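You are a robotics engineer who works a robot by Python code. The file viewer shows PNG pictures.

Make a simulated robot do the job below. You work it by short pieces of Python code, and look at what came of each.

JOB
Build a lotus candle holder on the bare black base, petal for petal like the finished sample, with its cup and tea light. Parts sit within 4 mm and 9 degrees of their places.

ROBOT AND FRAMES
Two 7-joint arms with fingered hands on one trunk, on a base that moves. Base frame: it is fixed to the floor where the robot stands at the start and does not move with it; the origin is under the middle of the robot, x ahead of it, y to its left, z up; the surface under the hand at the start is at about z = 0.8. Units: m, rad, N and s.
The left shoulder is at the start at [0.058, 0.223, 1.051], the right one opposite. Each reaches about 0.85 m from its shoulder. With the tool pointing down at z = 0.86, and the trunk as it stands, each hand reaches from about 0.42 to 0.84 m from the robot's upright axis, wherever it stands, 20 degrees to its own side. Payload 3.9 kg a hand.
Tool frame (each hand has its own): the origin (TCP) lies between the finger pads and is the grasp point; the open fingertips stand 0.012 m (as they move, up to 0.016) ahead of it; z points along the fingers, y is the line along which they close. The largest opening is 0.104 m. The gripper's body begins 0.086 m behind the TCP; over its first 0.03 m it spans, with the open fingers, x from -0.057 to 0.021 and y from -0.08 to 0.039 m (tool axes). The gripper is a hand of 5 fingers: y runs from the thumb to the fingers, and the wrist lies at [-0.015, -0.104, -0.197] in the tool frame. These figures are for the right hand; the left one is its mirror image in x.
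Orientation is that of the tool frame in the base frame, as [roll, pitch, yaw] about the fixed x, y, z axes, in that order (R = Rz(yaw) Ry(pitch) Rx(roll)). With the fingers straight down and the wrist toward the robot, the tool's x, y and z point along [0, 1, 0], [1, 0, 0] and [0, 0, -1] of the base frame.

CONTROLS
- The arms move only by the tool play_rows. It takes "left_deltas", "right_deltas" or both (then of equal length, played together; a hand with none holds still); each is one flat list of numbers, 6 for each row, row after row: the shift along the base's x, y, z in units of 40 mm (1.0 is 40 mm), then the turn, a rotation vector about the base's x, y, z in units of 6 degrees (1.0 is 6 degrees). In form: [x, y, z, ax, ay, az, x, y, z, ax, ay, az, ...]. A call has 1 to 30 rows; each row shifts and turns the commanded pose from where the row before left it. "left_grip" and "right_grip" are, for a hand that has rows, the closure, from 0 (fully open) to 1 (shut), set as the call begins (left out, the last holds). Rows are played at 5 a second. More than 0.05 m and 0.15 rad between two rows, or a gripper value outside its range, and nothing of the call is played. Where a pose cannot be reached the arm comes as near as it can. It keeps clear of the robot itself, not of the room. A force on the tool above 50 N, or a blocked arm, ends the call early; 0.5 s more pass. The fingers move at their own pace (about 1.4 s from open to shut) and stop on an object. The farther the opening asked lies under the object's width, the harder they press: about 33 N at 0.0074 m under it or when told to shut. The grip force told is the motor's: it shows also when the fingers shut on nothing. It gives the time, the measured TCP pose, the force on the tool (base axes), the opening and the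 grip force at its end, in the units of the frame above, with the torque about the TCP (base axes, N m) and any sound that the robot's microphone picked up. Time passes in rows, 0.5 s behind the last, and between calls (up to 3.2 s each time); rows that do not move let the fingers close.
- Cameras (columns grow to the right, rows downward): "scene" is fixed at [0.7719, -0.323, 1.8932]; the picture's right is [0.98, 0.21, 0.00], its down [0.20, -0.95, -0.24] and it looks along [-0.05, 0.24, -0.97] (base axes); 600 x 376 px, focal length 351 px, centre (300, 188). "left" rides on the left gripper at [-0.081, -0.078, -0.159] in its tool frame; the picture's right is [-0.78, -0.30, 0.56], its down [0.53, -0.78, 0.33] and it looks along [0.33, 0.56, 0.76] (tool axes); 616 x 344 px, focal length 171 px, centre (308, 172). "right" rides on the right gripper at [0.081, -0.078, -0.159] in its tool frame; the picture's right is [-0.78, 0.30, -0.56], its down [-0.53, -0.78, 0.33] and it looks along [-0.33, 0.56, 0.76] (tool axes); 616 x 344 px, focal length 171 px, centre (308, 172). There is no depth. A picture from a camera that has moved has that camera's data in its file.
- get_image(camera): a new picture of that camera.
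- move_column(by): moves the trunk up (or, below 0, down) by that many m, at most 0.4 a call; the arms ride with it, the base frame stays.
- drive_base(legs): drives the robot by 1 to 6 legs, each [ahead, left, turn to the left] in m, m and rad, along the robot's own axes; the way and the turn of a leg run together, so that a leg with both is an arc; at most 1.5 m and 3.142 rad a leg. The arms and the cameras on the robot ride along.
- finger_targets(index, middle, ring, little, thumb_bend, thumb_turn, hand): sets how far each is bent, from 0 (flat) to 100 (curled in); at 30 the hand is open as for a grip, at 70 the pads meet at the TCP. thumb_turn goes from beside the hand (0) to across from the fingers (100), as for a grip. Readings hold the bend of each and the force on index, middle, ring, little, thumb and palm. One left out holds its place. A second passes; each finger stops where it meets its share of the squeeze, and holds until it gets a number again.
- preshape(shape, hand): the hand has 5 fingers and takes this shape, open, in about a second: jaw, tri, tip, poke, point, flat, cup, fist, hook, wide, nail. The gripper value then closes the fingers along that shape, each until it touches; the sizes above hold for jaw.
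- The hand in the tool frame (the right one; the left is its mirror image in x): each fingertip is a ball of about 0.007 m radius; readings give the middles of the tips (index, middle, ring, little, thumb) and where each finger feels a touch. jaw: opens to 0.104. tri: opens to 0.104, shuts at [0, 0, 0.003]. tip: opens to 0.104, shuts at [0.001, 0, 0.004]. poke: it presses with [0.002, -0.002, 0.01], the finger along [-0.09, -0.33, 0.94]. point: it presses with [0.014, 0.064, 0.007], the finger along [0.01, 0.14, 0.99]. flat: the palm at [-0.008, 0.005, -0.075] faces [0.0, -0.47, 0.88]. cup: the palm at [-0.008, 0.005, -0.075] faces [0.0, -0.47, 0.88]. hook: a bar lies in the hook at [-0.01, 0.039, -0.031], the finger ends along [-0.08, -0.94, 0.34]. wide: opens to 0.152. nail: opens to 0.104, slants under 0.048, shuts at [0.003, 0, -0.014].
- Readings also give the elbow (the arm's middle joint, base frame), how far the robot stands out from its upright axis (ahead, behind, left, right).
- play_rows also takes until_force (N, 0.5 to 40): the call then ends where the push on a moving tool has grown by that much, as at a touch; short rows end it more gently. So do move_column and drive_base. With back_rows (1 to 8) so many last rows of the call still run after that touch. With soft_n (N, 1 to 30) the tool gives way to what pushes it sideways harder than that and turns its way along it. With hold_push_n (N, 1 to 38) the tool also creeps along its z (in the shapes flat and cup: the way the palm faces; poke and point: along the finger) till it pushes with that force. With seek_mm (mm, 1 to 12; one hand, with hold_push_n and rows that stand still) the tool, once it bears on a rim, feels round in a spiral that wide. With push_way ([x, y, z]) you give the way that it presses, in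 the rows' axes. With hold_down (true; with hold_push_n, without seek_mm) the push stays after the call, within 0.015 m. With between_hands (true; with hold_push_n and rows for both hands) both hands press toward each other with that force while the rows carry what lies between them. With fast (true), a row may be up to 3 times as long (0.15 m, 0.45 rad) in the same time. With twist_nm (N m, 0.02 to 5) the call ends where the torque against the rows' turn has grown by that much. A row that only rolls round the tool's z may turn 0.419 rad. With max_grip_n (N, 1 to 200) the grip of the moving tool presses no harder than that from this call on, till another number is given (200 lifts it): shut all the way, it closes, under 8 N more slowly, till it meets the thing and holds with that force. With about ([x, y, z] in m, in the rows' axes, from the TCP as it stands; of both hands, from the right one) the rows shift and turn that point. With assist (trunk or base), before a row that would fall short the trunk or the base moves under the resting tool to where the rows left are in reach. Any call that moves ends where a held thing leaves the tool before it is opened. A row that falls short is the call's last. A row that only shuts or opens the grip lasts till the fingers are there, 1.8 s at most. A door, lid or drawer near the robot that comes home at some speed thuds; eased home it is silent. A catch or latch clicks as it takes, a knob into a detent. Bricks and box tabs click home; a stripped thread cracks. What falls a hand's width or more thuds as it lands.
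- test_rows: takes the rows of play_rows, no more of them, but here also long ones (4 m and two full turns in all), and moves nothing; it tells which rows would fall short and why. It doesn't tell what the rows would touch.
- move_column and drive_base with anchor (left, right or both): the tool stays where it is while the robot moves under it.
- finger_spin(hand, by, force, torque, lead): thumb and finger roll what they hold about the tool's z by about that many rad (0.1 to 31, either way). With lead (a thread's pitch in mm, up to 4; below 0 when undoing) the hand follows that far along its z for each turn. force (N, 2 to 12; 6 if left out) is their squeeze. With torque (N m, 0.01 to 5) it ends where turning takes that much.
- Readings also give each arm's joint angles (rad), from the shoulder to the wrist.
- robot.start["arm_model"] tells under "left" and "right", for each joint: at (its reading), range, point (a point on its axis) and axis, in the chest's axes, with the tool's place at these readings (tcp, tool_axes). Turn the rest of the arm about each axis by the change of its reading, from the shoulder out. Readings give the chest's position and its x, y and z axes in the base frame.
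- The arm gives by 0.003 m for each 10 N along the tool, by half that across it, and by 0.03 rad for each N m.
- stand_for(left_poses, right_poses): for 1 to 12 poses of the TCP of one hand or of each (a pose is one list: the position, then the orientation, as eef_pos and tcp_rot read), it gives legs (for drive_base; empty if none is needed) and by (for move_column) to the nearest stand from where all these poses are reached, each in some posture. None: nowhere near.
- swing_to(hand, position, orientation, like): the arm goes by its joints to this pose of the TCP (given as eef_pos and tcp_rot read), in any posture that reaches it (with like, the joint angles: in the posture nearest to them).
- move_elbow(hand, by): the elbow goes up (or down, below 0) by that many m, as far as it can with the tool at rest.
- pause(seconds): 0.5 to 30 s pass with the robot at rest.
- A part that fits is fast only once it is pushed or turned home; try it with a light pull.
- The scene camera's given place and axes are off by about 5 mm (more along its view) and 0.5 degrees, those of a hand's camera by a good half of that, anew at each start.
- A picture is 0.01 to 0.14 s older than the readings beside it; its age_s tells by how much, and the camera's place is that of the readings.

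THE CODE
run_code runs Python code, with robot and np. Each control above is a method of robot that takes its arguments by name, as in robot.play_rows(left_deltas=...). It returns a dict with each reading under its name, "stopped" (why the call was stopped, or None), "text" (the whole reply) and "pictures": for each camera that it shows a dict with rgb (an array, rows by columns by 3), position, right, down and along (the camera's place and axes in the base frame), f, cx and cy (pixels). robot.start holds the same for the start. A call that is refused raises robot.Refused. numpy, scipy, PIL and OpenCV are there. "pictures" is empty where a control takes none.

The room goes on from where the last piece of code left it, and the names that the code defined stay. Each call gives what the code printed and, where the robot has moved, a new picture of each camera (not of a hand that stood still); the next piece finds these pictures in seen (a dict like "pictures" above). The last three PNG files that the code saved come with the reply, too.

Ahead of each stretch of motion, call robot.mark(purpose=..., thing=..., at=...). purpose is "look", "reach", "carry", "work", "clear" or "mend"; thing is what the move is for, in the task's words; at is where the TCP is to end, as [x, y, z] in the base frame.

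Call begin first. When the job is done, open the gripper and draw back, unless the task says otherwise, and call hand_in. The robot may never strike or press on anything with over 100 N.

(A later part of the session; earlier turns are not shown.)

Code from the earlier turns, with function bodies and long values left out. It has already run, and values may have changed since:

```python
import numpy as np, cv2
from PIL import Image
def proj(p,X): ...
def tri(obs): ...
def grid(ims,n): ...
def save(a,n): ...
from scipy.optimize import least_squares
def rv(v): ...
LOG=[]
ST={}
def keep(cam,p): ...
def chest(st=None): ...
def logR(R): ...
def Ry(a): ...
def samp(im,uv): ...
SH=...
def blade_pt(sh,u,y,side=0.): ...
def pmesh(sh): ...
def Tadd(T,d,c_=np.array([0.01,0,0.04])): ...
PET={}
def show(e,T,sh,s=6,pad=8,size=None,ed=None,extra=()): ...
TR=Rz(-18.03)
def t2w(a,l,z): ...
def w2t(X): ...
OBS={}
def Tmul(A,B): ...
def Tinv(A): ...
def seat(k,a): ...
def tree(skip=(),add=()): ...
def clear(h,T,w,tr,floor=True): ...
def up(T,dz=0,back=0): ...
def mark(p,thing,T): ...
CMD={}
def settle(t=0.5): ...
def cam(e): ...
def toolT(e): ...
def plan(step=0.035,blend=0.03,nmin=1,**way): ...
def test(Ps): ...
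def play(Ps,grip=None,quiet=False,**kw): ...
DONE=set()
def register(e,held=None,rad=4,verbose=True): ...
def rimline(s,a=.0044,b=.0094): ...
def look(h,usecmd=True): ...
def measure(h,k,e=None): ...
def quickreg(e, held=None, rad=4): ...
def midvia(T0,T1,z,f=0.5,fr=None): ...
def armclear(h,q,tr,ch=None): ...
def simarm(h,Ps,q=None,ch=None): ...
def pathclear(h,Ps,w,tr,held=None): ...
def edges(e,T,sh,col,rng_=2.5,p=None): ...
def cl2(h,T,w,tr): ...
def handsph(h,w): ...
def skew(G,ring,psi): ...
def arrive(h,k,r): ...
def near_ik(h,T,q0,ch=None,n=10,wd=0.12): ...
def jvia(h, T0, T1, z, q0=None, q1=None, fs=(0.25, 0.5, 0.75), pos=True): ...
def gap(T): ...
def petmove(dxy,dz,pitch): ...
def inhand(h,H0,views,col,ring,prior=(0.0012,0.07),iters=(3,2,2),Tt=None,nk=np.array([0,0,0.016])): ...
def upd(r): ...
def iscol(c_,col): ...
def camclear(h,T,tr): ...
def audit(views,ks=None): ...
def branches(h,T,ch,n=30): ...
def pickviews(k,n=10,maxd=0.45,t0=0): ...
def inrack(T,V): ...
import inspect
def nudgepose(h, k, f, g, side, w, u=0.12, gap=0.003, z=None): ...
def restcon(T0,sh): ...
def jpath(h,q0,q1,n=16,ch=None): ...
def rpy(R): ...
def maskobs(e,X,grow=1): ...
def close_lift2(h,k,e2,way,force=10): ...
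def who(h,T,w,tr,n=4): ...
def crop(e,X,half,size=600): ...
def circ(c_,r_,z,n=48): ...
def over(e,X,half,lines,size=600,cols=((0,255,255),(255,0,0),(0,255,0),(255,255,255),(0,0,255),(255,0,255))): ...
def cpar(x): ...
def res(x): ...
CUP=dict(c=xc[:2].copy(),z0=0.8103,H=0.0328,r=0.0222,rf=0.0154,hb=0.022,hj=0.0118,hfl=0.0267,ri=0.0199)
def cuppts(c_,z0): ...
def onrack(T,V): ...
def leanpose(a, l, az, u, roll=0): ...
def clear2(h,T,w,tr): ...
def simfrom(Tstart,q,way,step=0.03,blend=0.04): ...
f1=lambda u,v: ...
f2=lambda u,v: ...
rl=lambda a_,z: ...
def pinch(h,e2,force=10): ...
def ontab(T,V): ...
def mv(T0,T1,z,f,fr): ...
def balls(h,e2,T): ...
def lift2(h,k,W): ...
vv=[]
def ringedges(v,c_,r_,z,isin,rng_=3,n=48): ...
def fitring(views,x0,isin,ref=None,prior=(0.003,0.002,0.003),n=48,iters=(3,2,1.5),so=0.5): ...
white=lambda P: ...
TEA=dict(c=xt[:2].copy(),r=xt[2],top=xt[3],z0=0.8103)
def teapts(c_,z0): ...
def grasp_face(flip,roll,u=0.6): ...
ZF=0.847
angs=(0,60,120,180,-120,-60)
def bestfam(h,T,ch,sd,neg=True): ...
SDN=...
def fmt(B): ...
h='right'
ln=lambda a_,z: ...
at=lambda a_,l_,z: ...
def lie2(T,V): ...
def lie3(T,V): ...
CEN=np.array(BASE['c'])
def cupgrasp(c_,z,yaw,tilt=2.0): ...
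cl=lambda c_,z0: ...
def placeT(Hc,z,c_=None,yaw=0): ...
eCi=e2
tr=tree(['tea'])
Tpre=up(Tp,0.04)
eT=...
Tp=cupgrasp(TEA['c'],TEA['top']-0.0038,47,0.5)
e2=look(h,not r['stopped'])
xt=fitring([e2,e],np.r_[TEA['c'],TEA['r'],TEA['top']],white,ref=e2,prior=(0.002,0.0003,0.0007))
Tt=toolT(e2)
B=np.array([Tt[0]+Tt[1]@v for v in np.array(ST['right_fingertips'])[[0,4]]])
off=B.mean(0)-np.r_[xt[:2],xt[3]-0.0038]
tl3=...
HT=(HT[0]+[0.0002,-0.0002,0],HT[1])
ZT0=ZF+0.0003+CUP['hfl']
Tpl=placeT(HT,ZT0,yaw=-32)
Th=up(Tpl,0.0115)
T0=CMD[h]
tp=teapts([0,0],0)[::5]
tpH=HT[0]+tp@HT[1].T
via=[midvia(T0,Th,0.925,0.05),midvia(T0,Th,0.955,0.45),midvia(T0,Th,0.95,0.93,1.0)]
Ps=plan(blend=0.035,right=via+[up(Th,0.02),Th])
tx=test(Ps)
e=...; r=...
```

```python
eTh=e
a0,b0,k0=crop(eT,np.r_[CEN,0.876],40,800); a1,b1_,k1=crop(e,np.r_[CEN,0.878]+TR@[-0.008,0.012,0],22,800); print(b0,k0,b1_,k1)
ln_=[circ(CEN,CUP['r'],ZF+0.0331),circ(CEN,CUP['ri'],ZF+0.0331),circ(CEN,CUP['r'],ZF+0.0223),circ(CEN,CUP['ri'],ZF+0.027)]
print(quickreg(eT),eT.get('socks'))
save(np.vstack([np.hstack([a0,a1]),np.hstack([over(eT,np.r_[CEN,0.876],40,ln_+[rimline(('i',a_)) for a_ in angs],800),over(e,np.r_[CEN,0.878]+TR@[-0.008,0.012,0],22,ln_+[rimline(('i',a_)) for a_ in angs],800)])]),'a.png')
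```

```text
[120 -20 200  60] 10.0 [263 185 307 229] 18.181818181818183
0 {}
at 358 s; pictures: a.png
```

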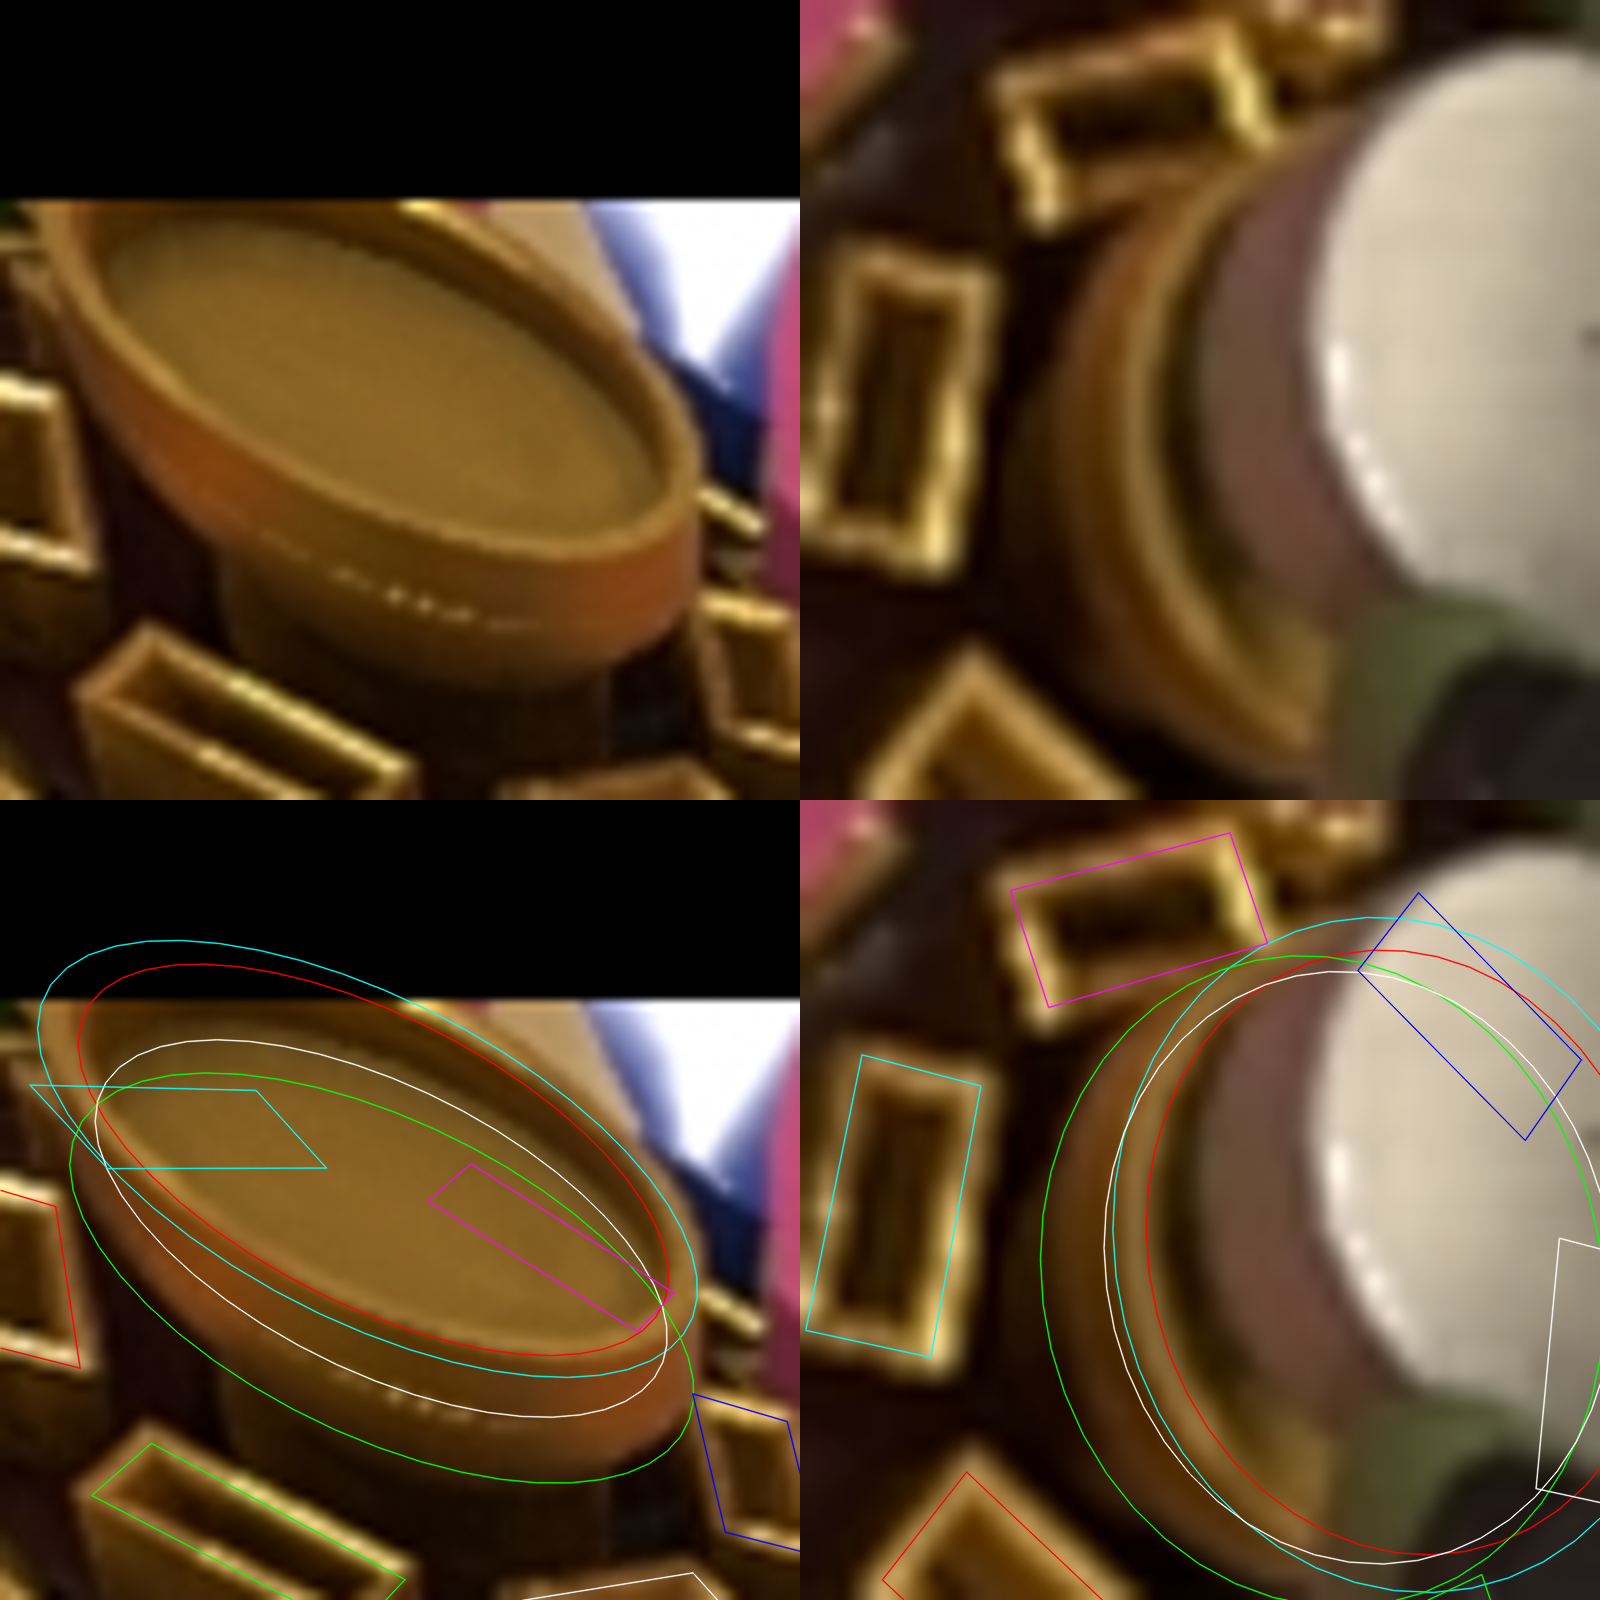

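```python
HT=(HT[0]+[0,0.0006,0],HT[1]); ZT0=0.875; Tpl=placeT(HT,ZT0,yaw=-32); CMD[h]=toolT(e); mark('work','tea light',Tpl)
zs=[0.0095,0.008]+list(np.arange(0.0068,-0.0012,-0.0012))
r=play({h:[up(Tpl,z) for z in zs]},until_force=3.5); print(len(zs),r.get('right_touch'))
e2=look(h,False); Tte=Tmul(toolT(e2),HT); print('tea bottom rel. place',np.round(TR.T@(Tte[0]-np.r_[CEN,ZT0])*1000,1))
a0,box,k_=crop(e2,np.r_[CEN,0.882],36,700)
save(np.hstack([over(e2,np.r_[CEN,0.882],36,tl3(Tte)+[circ(CEN,CUP['r'],0.881),circ(CEN,CUP['ri'],0.881)]+[rimline(('i',a_)) for a_ in angs],700),a0]),'a.png')
```

```text
right t 360.6 stop: None pos [0.6435, -0.0035, 0.8912] F [-0.9, -0.6, 2.4] w 0.0323 gf 10.1 ff [9.0, 0.0, 0.1, 0.0, 9.2, 0.1] q [2.26, 0.656, -1.96, 2.304, 1.147, -1.203, 1.592]
    right joints allow a turn about the tool's z of: [2.269, -4.189]
   err mm [1.1 0.6 1.6] deg [-0.18  0.05 -0.4 ]
9 [[-0.0011, 0.0173, 0.0044], None, None, None, [-0.0006, -0.0198, 0.0027]]
tea bottom rel. place [0.4 0.7 0.6]
at 361 s; pictures: scene, right, a.png
```

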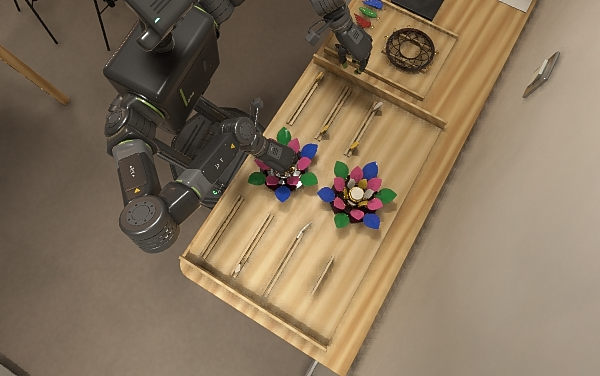

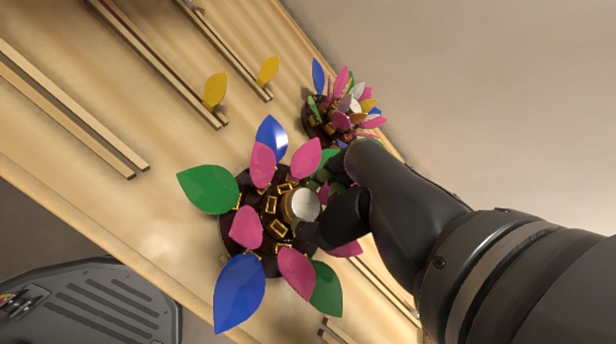

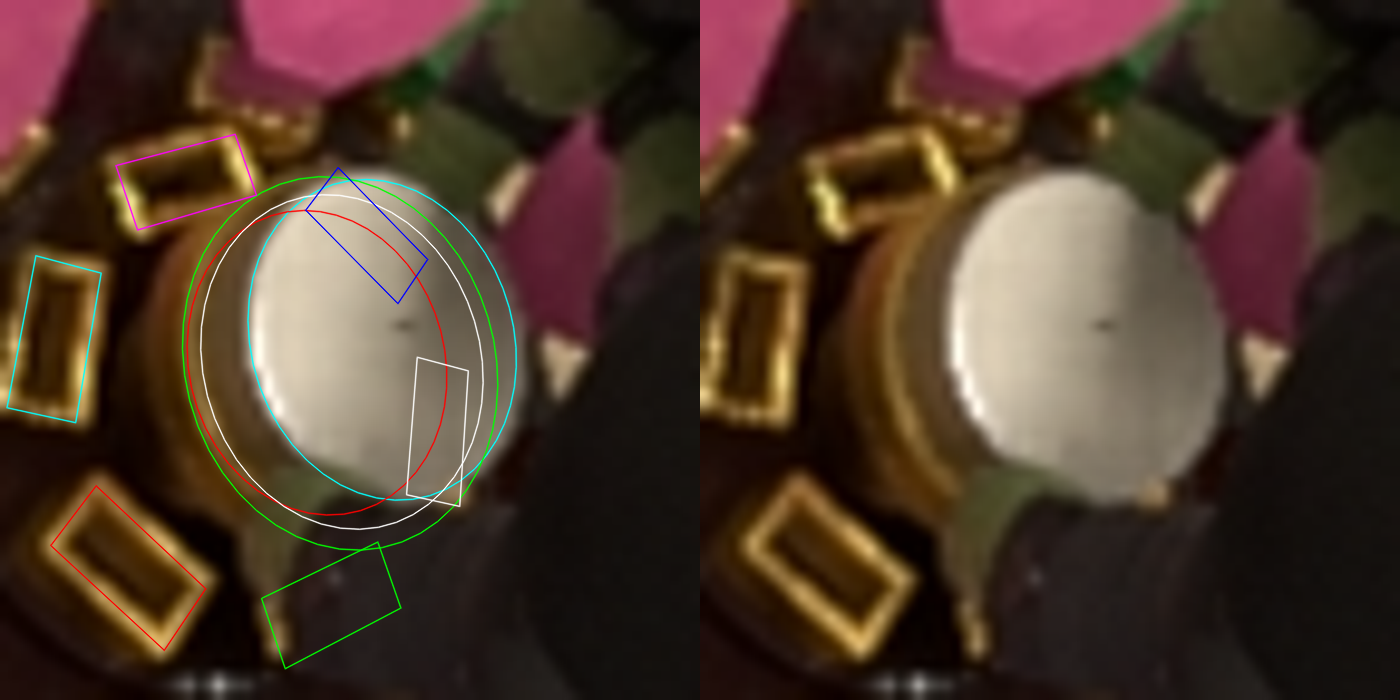

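```python
OBS['tea']=teapts(CEN,0.875); OBS['cup']=cuppts(CEN,0.848); OBS.pop('peg',None)
k='w2'; it=PET[k]; shi=SH['i']; UG=0.65; GF=grasp_face(1,0,UG); it['G']=GF; it['nk']=GF[0]+0.0035*GF[1][:,2]
Tp=Tmul(it['T'],GF); Tpre=up(Tp,0,0.036); T0=CMD[h]=toolT(e2)
Ps=plan(blend=0.035,right=[up(T0,0.05),midvia(T0,Tpre,0.955,0.5,0.5),up(Tpre,0,0.025),Tpre]); tx=test(Ps); print(len(Ps[h]),tx); print(pathclear(h,Ps[h],0.048,tree()))
if 'every row' in tx:
    mark('clear','tea light',up(T0,0.05)); r=play({h:[T0]},grip={h:0.048},quiet=True); print(r['right_width'],r['right_finger forces'])
    r=play({h:Ps[h][:3]},quiet=True)
    mark('reach','white petal',Tp); r=play({h:Ps[h][3:]},grip={h:0.022}); e=look(h); register(e); es=look('scene'); eW=e
    it['views']=[v for v in it['views'] if v['t']>200]+[eT,e]; e=measure(h,k,e)
    xt=fitring([e,es],np.r_[CEN,0.019,0.8896],white,prior=(0.003,0.0003,0.002))
    save(np.hstack([np.array(Image.open('a.png')),over(e,np.r_[CEN,0.88],36,[circ(CEN,0.019,0.8896),circ(CEN,CUP['r'],0.881)],600),over(es,np.r_[CEN,0.88],20,[circ(CEN,0.019,0.8896)],600)]),'a.png')
```

```text
12 every row is in reach
hand 5 26 42 30 37 60 66 60 42 42 32 28 (tea)
  arm min 146 end 196 q [2.15, 0.72, -2.0, 1.35, 1.71, -1.29, 0.65] elbow z 1.140
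0.0485 [0.0, 0.0, 0.0, 0.0, 0.0, 0.0]
right t 366.0 stop: None pos [0.7535, -0.2238, 0.8981] F [-0.4, 0.6, 0.2] w 0.0203 gf 0.1 ff [0.1, 0.0, 0.0, 0.1, 0.1, 0.0] q [2.147, 0.73, -1.998, 1.368, 1.703, -1.285, 0.66]
    right joints allow a turn about the tool's z of: [1.745, -1.396]
   err mm [-0.8 -1.5 -1.6] deg [-0.03 -0.15 -0.17]
 socks 0 []
 was bend [ 0.7308 -0.2172  0.8341] dir -16.7 beta 2.9 roll -1.6 zmin 0.8135 stem 0.8135 tip 0.8777
 now bend [ 0.7313 -0.2144  0.8314] dir -20.9 beta 1.4 roll 3.1 zmin 0.8106 stem 0.8106 tip 0.8754 [25, 14, 28, 0, 7, 4, 0, 6] [0.3 0.6 0.5]
 ring [-0.0013  0.0014  0.8898] r 0.0191 [48] rms 1.31 [[0.0, -0.09, 0.08]]
at 366 s; pictures: scene, right, a.png
```

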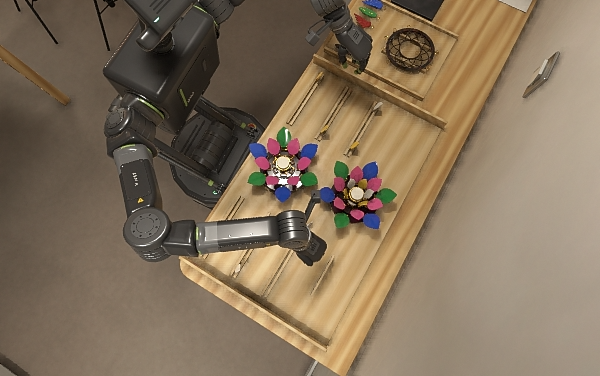

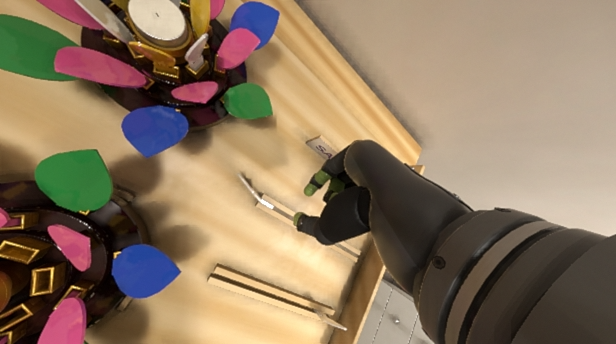

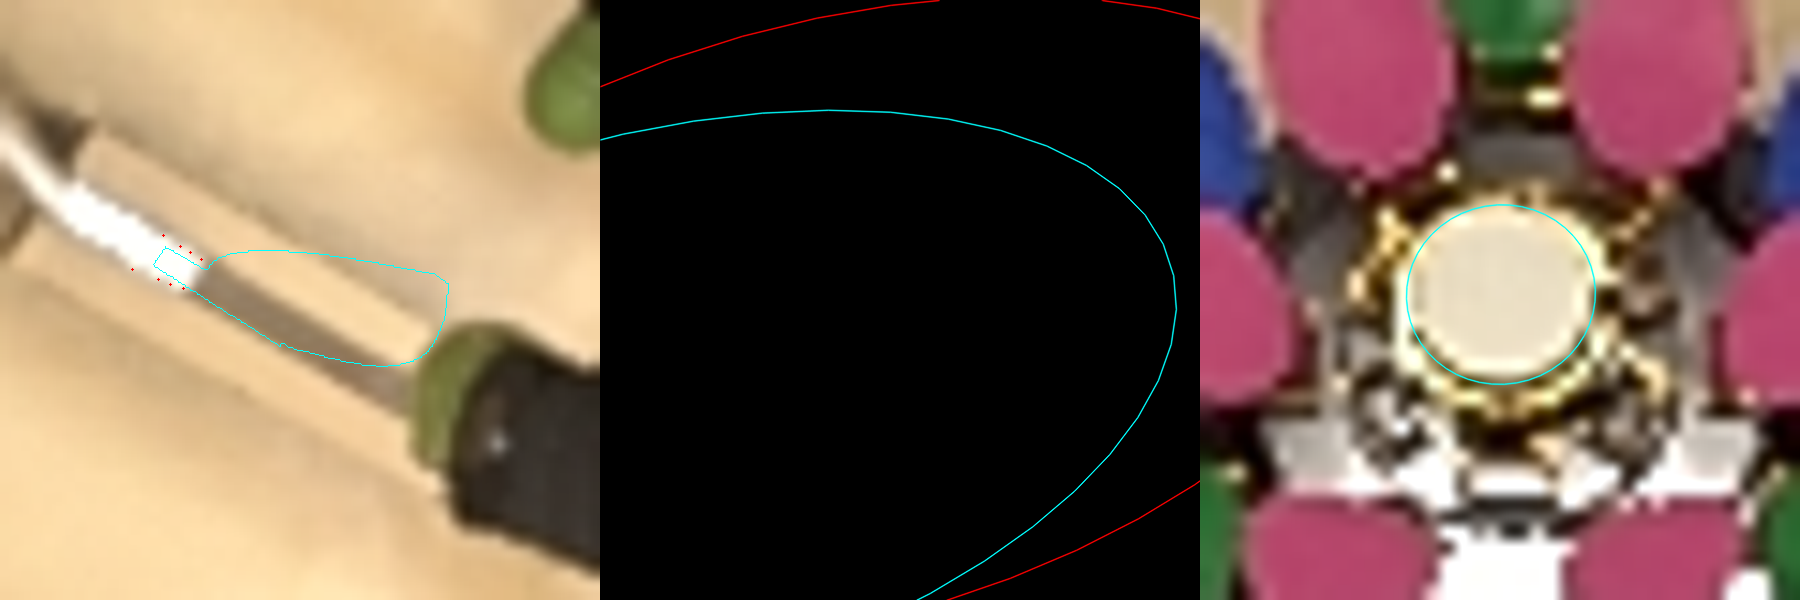

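```python
print(type(LOG),len(LOG), [k_ for k_ in LOG[-1].keys()] if isinstance(LOG[-1],dict) else type(LOG[-1]))
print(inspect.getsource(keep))
sc=[x_ for x_ in LOG if x_['cam']=='scene' and x_['t']>180]; ts=[]; sel=[]
for x_ in sc:
    if x_['t'] not in ts: ts.append(x_['t']); sel.append(x_)
print(ts)
ims=[]
for x_ in sel[:36]:
    a=np.vstack([crop(x_,t2w(0.15,-0.16,0.84),20,130)[0],crop(x_,t2w(0.04,-0.345,0.84),20,130)[0]]).copy(); cv2.putText(a,str(x_['t']),(2,12),0,0.45,(0,0,255),1); ims.append(a)
save(grid(ims,12),'a.png')
```

```text
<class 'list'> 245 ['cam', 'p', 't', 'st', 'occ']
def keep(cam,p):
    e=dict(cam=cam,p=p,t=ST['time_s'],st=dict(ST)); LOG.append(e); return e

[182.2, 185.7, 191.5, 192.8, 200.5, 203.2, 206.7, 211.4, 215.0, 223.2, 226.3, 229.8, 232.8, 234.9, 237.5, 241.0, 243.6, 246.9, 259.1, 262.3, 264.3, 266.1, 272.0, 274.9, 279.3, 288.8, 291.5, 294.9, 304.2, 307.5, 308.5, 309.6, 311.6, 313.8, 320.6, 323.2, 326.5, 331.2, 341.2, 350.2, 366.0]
at 366 s; pictures: a.png
```

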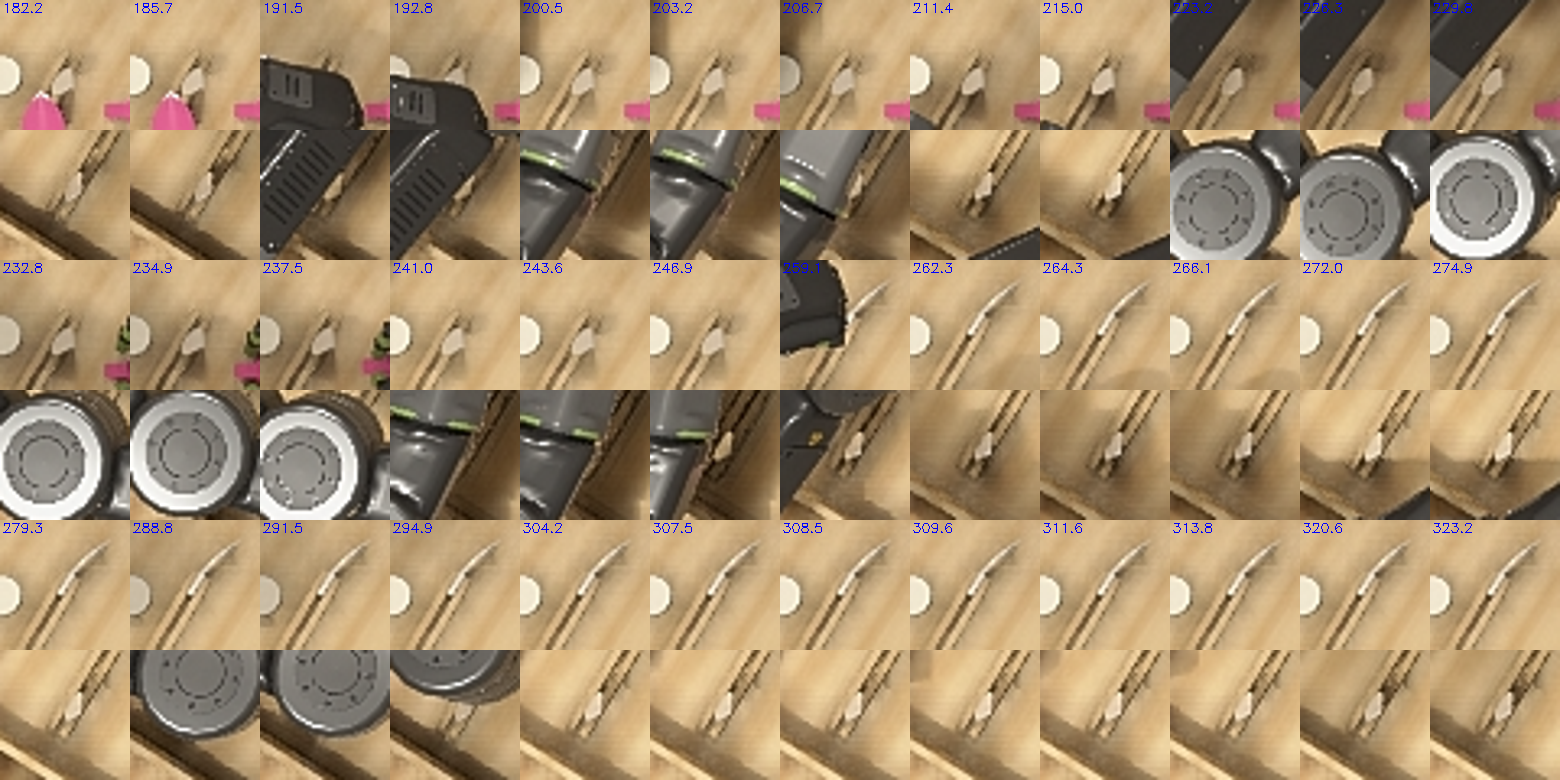

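```python
c0=t2w(0.155,-0.14,0.825); vs=[]
for v in LOG:
    if v['t']<259 or v['cam']=='scene': continue
    p=cam(v); d=c0-p['position']; uv=proj(p,c0)
    if d@p['along']>0.05 and 25<uv[0]<590 and 25<uv[1]<320 and np.linalg.norm(d)<0.4 and 'occ' in v and samp(v['occ'],uv[None])[0]==0 and not any(x_['t']==v['t'] and x_['cam']==v['cam'] for _,x_ in vs): vs.append((np.linalg.norm(d),v))
vs=[v for d,v in sorted(vs,key=lambda x_:x_[0])]; print([(v['cam'][0],v['t']) for v in vs])
# stem along +l, outer face toward +a
tl=np.radians(12); zax=TR@np.array([0,np.cos(tl),np.sin(tl)]); xax=TR@np.array([1.,0,0]); Rw=np.stack([xax,np.cross(zax,xax),zax],1)
it['T']=(t2w(0.150,-0.172,0.8185),Rw); it['con']=None
sel=[v for v in vs if v['t'] in (366.0,350.2,352.3,355.4,259.1,262.3,281.5,304.2)][:8]
save(grid([show(v,it['T'],shi,size=400,pad=10) for v in sel+[es]],3),'a.png')
```

```text
[('r', 352.3), ('r', 366.0), ('r', 350.2), ('r', 355.4), ('r', 264.3), ('r', 266.1), ('r', 262.3), ('r', 281.5), ('r', 272.0), ('r', 259.1), ('r', 291.5), ('r', 279.3), ('r', 284.6), ('r', 288.8), ('r', 323.2), ('r', 320.6), ('r', 294.9), ('r', 326.5)]
at 366 s; pictures: a.png
```

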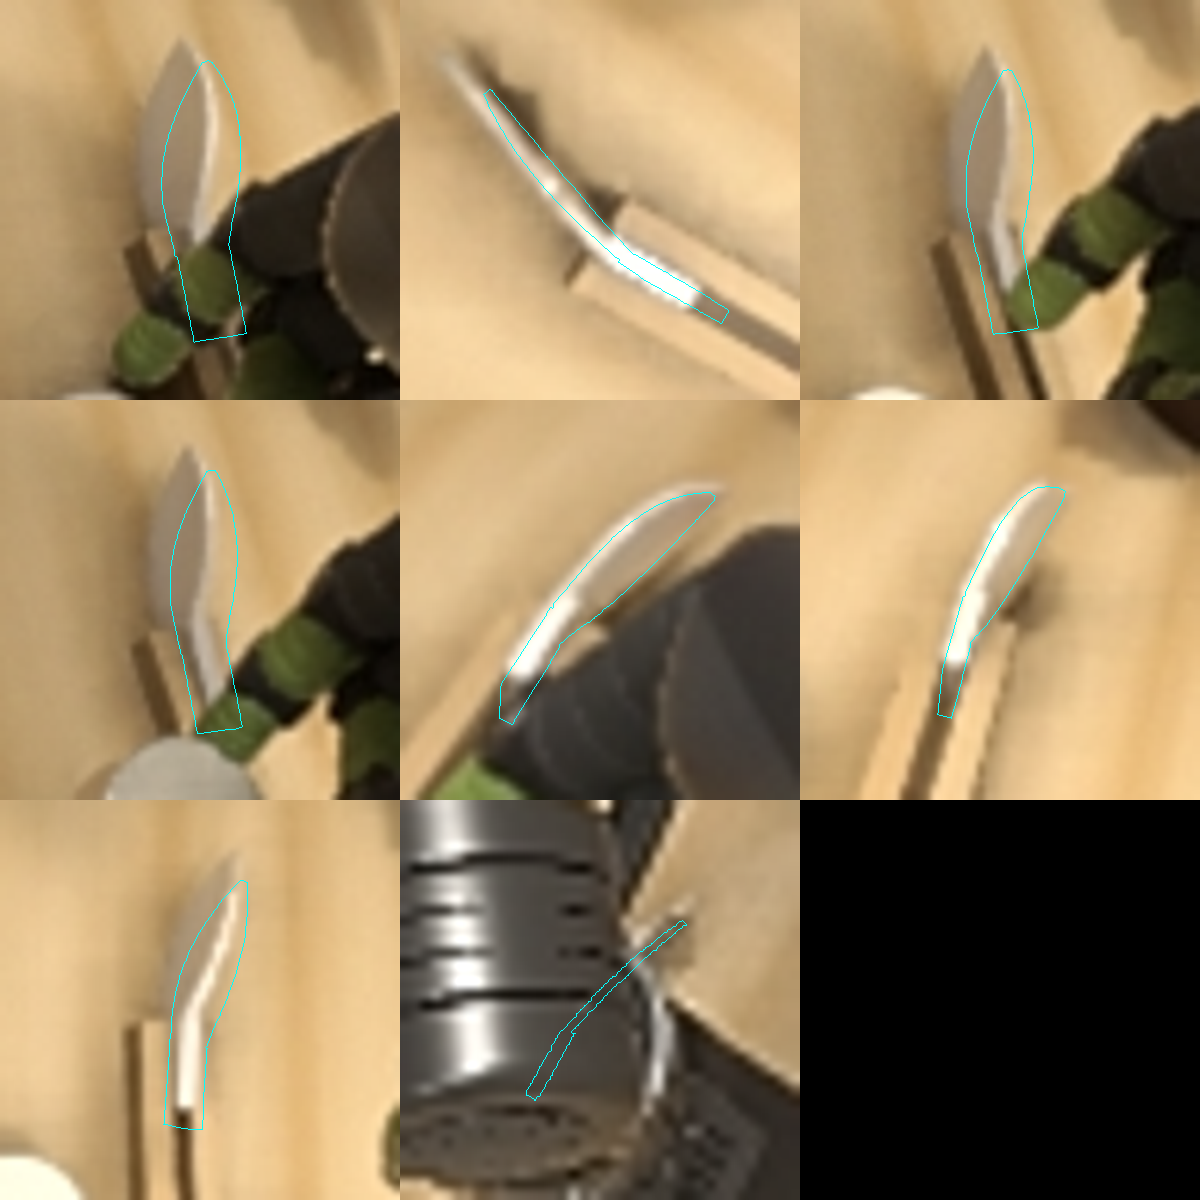

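```python
V3=[v for t_ in (350.2,366.0,262.3,259.1) for v in vs if v['t']==t_]; ims=[]; BX=[]
for v,hf in zip(V3,(28,26,24,22)):
    a,box,k_=crop(v,t2w(0.155,-0.135,0.822),hf,750); BX.append((box,k_)); ims.append(a); print(v['t'],box,k_)
save(grid(ims,2),'a.png')
```

```text
350.2 [277 134 333 190] 13.392857142857142
366.0 [230 167 282 219] 14.423076923076923
262.3 [314 123 362 171] 15.625
259.1 [249 165 293 209] 17.045454545454547
at 366 s; pictures: a.png
```

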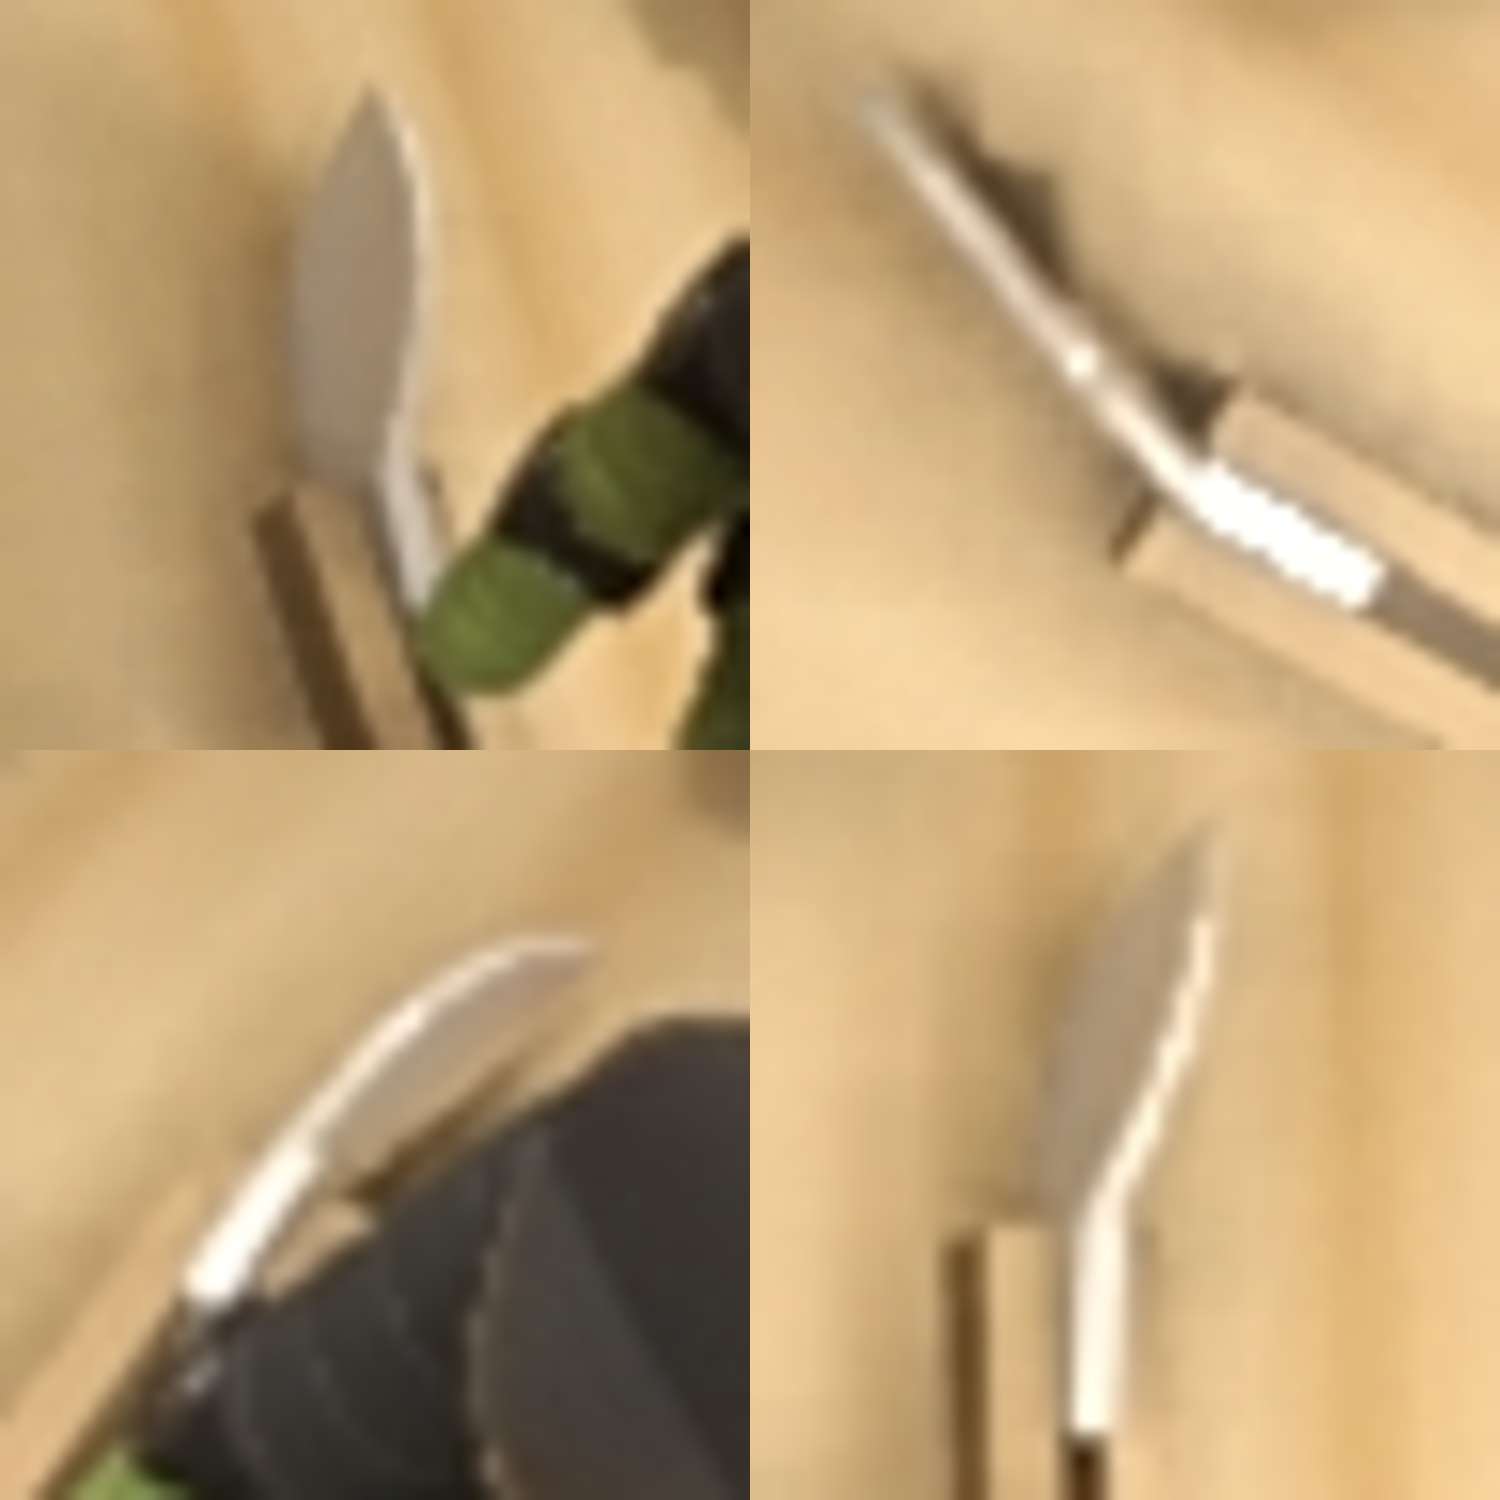

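```python
P_=lambda j,u,v:(cam(V3[j]),BX[j][0][0]+u/BX[j][1],BX[j][0][1]+v/BX[j][1])
tipX,r1=tri([P_(0,373,80),P_(1,112,92),P_(2,603,193),P_(3,467,65)]); bX,r2=tri([P_(0,398,465),P_(1,455,487),P_(2,305,392),P_(3,352,462)]); sX,r3=tri([P_(1,622,590),P_(2,200,548),P_(3,340,685)])
for X,r_ in((tipX,r1),(bX,r2),(sX,r3)): print(np.round(w2t(X),4),np.array(r_).tolist())
print('stem len %.4f'%np.linalg.norm(bX-sX))
Lmi=np.array([blade_pt(shi,np.array(1.),np.array(0.)),[0,-0.0071,shi['Ls']],[0,-0.0071,0.0]])
print('petal y up?',Rw[2,1])
if Rw[2,1]>0: Lmi[1:,1]*=-1
def res(x):
    T=Tadd(it['T'],x); X=T[0]+Lmi@T[1].T; V=T[0]+pmesh(shi)[0]@T[1].T
    return np.r_[(X-[tipX,bX,sX]).ravel()/0.0006,(V[:150,2].min()-0.8103)/0.0006]
so=least_squares(res,np.zeros(6)); it['T']=Tadd(it['T'],so.x); print(np.round(so.fun,1),np.round(TR.T@it['T'][1],2),np.round(w2t(it['T'][0]),4))
save(grid([show(v,it['T'],shi,size=450,pad=6) for v in V3],4),'a.png')
```

```text
[ 0.1651 -0.0977  0.8271] [[0.3, -0.2], [-0.2, 0.2], [0.2, 0.1], [-0.2, 0.1]]
[ 0.1496 -0.1451  0.8262] [[-0.1, -0.7], [-0.4, 0.4], [0.0, 0.3], [0.3, 0.5]]
[ 0.1492 -0.1672  0.8218] [[-0.0, 0.5], [0.2, 0.3], [0.1, -0.3]]
stem len 0.0226
petal y up? -0.9781476007338059
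[-2.4 -3.4 -0.1  0.9 -0.2  0.3  1.4  3.5  0.3 -0.5] [[ 0.99 -0.15  0.04]
 [-0.01  0.22  0.98]
 [-0.15 -0.96  0.21]] [ 0.1483 -0.1634  0.8152]
at 366 s; pictures: a.png
```

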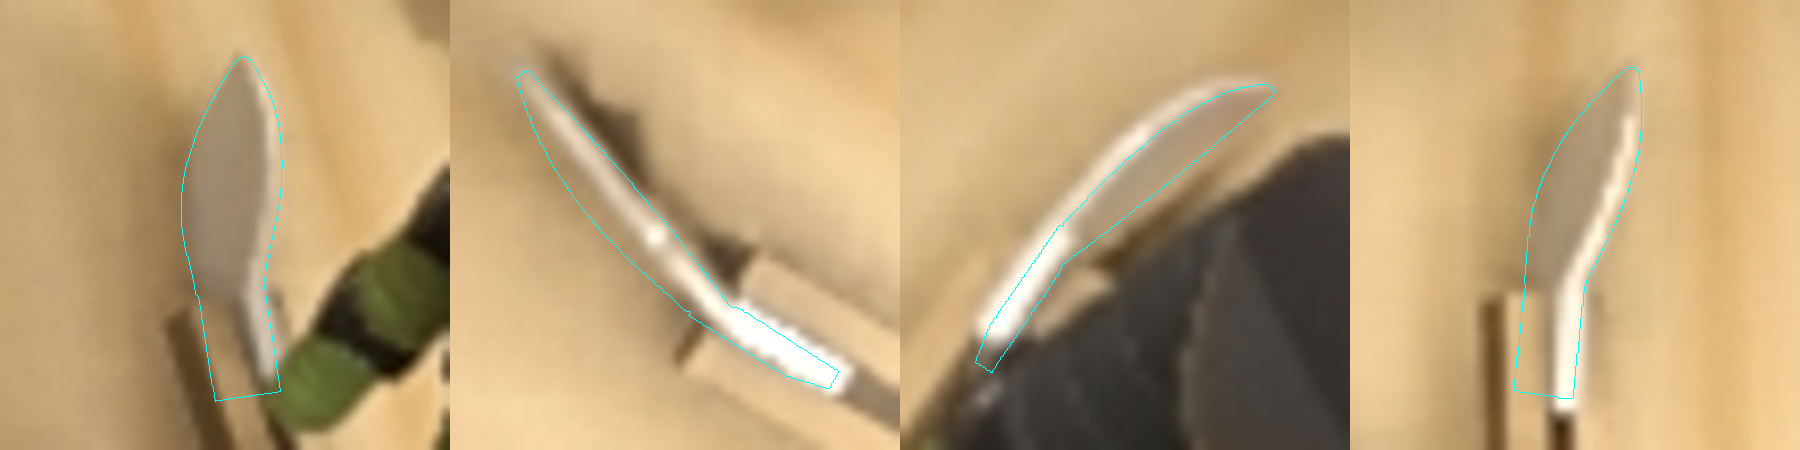

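```python
def res(x):
    T=Tadd(it['T'],x); X=T[0]+Lmi@T[1].T; V=T[0]+pmesh(shi)[0]@T[1].T
    P=T[0]+T[1]@blade_pt(shi,np.array(.4),np.array(0.)); n=T[1]@GF[1][:,1]; d=cam(V3[1])['position']-P
    tgt=np.array([tipX-(tipX-bX)/np.linalg.norm(tipX-bX)*0.0025,bX,sX+(bX-sX)/np.linalg.norm(bX-sX)*0.002])
    return np.r_[((X-tgt)/[0.0006,0.0006,0.0015]).ravel(),(V[:150,2].min()-0.8103)/0.0006,(V[150:154,2].min()-0.8103)/0.001,(n@d/np.linalg.norm(d))/0.015]
so=least_squares(res,np.zeros(6)); it['T']=Tadd(it['T'],so.x); print(np.round(so.fun,1),np.round(TR.T@it['T'][1],2),np.round(w2t(it['T'][0]),4))
save(grid([show(v,it['T'],shi,size=450,pad=6) for v in V3],4),'a.png')
tr=tree([k]); ch=chest()
for hh in ('right','left'):
  for roll in (-20,20,30,40,50,60,70,80):
    if roll<0: continue
    G=grasp_face(1,roll,0.6); T=Tmul(it['T'],G); b=bestfam(hh,T,ch,SDN)
    print(hh,roll,'tilt %.0f'%np.degrees(np.arccos(-T[1][2,2])),np.round(TR.T@T[1][:,2],2),cl2(hh,T,0.018,tr),camclear(hh,T,tr),'%.2f'%b[0],None if b[1] is None else np.round(b[1],1),'| place',[round(clear(hh,Tmul(seat('i',a_),G),0.01,tr)[0]*1000) for a_ in(0,120,-120)])
```

```text
[-0.1 -0.2  0.5 -0.1  0.2  0.5  0.2  0.1  1.1 -0.5 -0.6 -0. ] [[ 1.    0.1   0.01]
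 [-0.03  0.15  0.99]
 [ 0.1  -0.98  0.15]] [ 0.15   -0.1641  0.8169]
right 20 tilt 60 [-0.26 -0.83 -0.5 ]  16 racks -16 sample (17, 'sample') 0.10 [ 1.9  0.1 -2.2  1.2  1.1 -1.9  1.1] | place [4, 4, 3]
right 30 tilt 50 [-0.23 -0.73 -0.64]  16 racks -15 sample (-9, 'sample') 0.18 [ 1.9  0.2 -2.1  1.3  1.1 -1.8  1.3] | place [-2, -1, -2]
right 40 tilt 40 [-0.18 -0.62 -0.76]  16 racks  -6 sample (-6, 'sample') 0.26 [ 1.9  0.3 -2.1  1.4  1.1 -1.7  1.3] | place [-6, -6, -6]
right 50 tilt 30 [-0.13 -0.49 -0.86]  16 racks  14 sample (26, 'sample') 0.34 [ 2.   0.4 -2.   1.6  1.1 -1.7  1.4] | place [-7, -7, -7]
right 60 tilt 20 [-0.07 -0.34 -0.94]  17 racks  26 sample (39, 'sample') 0.42 [ 1.9  0.5 -2.   1.7  1.  -1.6  1.5] | place [-9, -10, -9]
right 70 tilt 11 [-0.02 -0.18 -0.98]  17 racks  28 racks  (58, 'p4') 0.52 [ 1.9  0.6 -1.9  1.8  1.  -1.5  1.6] | place [-10, -11, -10]
right 80 tilt 3 [ 0.04 -0.02 -1.  ]  17 racks  26 racks  (74, 'p6') 0.63 [ 1.9  0.8 -1.8  1.8  0.9 -1.4  1.6] | place [-15, -24, -15]
left 20 tilt 60 [-0.26 -0.83 -0.5 ]  16 racks -30 sample (63, 'p4') 0.17 [ 1.3  0.1 -1.3  1.   1.8 -0.5  0.4] | place [4, 4, 4]
left 30 tilt 50 [-0.23 -0.73 -0.64]  16 racks -19 sample (74, 'p6') 0.46 [ 1.5  0.1 -1.6  1.1  1.8 -0.4  0.7] | place [4, 4, 4]
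left 40 tilt 40 [-0.18 -0.62 -0.76]  16 racks  -8 sample (79, 'p6') 0.43 [ 1.5  0.  -1.5  1.1  1.4 -0.6  0.9] | place [3, 4, 3]
left 50 tilt 30 [-0.13 -0.49 -0.86]  16 racks  -4 sample (88, 'p6') 0.39 [ 1.6 -0.  -1.6  1.1  1.3 -0.7  1. ] | place [-3, -2, -3]
left 60 tilt 20 [-0.07 -0.34 -0.94]  17 racks   2 sample (100, 'p6') 0.32 [ 1.7 -0.1 -1.6  1.1  1.2 -0.8  1. ] | place [-9, -8, -9]
left 70 tilt 11 [-0.02 -0.18 -0.98]  17 racks   9 sample (101, 'p2') 0.24 [ 1.7 -0.2 -1.6  1.1  1.1 -0.9  1. ] | place [-8, -15, -8]
left 80 tilt 3 [ 0.04 -0.02 -1.  ]  17 racks  17 sample (104, 'p2') 0.15 [ 1.7 -0.2 -1.6  1.   1.  -1.1  1. ] | place [-7, -22, -7]
at 366 s; pictures: a.png
```

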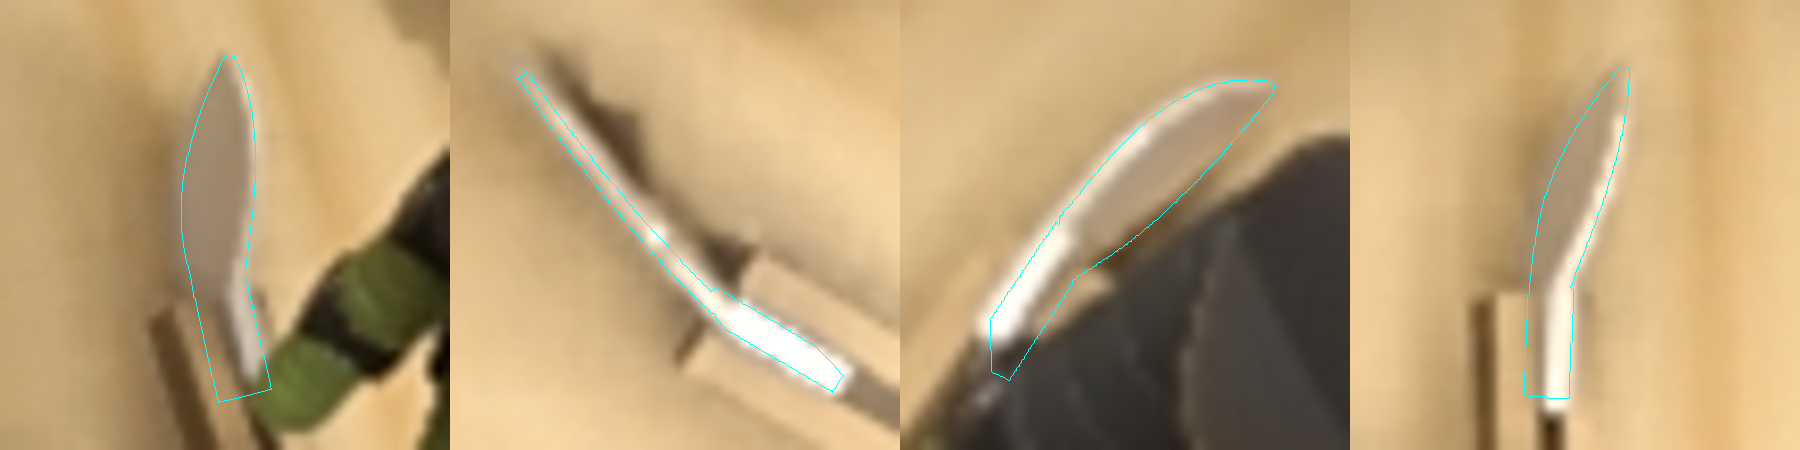

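```python
G1=grasp_face(1,55,0.6); it['G']=G1; it['nk']=G1[0]+0.0035*G1[1][:,2]; Tp=Tmul(it['T'],G1)
Tstand=(t2w(0.1497,-0.176,0.8118),TR@Ry(2.5))
def raisepath(Ta,Tb,H,n=12,lift=0.002):
    out=[]; C=np.array([[0,y_,-0.0015] for y_ in(-0.007,0.007)])
    for f in np.linspace(0,1,n+1)[1:]:
        R=rv(logR(Tb[1]@Ta[1].T)*f)@Ta[1]; t=Ta[0]*(1-f)+Tb[0]*f; zmin=(t+C@R.T)[:,2].min(); t=t+[0,0,0.8103+lift-zmin]
        out.append(Tmul((t,R),Tinv(H)))
    return out
P_=raisepath(it['T'],Tstand,Tinv(G1)); Tpre=up(Tp,0,0.03); T0=CMD[h]
Ps=plan(blend=0.03,right=[midvia(T0,Tpre,0.89,0.7,0.8),Tpre]); print(len(Ps[h]),test(Ps),pathclear(h,Ps[h],0.022,tree()))
q=simarm(h,Ps[h])[-1][0]; Q_=simarm(h,[Tp]+P_,q); print([round(clear2(h,T,0.004,tr)[0]*1000) for T in P_],clear2(h,P_[-1],0.012,tr)); print(np.round([np.r_[q,er*1000] for q,er in Q_],2)[::2], min(armclear(h,q,tr) for q,_ in Q_))
Tg=Tmul(Tstand,GF); P2,Q2=simfrom(P_[-1],Q_[-1][0],[Tg]); print(len(P2),np.round(Q2[-1][0],2),[round(clear(h,T,0.014,tr)[0]*1000) for T in P2])
```

```text
8 every row is in reach hand 66 63 56 50 45 31 19 17 (w2)
  arm min 88 end 88 q [2.16, 0.34, -2.22, 1.58, 1.26, -1.48, 1.51] elbow z 1.164
[15, 17, 18, 19, 21, 23, 26, 28, 29, 30, 29, 20] (np.float64(0.020437707529854097), np.str_('racks'))
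[[ 2.12  0.36 -2.25  1.61  1.21 -1.45  1.55  0.  ]
 [ 2.16  0.54 -2.18  1.68  1.26 -1.3   1.51  0.01]
 [ 2.16  0.71 -2.12  1.7   1.33 -1.15  1.43  0.01]
 [ 2.13  0.87 -2.07  1.7   1.45 -1.    1.3   0.02]
 [ 2.06  1.   -2.    1.65  1.66 -0.86  1.11  0.04]
 [ 1.94  1.1  -1.9   1.57  1.96 -0.77  0.83  0.05]
 [ 1.76  1.15 -1.77  1.45  2.32 -0.76  0.51  0.04]] 0.058798657214806246
12 [ 2.12  0.77 -2.04  1.45  1.68 -1.19  0.72] [22, 27, 29, 29, 29, 28, 28, 28, 29, 29, 29, 29]
at 366 s; pictures: scene
```

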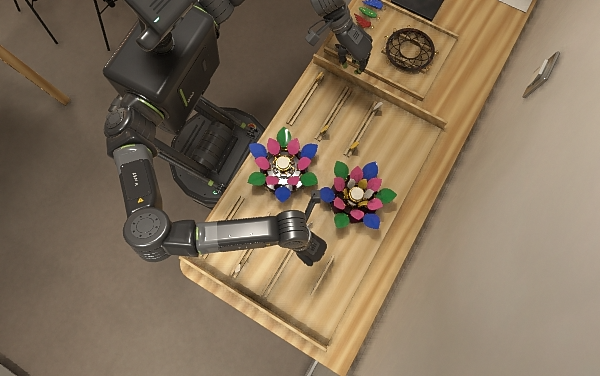

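```python
mark('mend','white petal',Tp); r=play(Ps,grip={h:0.022}); e=look(h); register(e); print(cl2(h,Tp,0.022,tr),camclear(h,Tp,tr))
save(show(e,it['T'],shi,size=700,pad=12,ed=edges(e,it['T'],shi,'white')),'a.png')
```

```text
right t 368.0 stop: None pos [0.763, -0.152, 0.8553] F [0.3, 0.4, -0.3] w 0.0203 gf 0.0 ff [0.0, 0.0, 0.0, 0.1, 0.0, 0.0] q [2.176, 0.353, -2.21, 1.611, 1.255, -1.492, 1.517]
    right joints allow a turn about the tool's z of: [1.396, -2.618]
   err mm [-0.4  0.5  0.4] deg [-0.09 -0.13  0.29]
 socks 0 []
 17 racks  20 sample (30, 'sample')
at 368 s; pictures: scene, right, a.png
```

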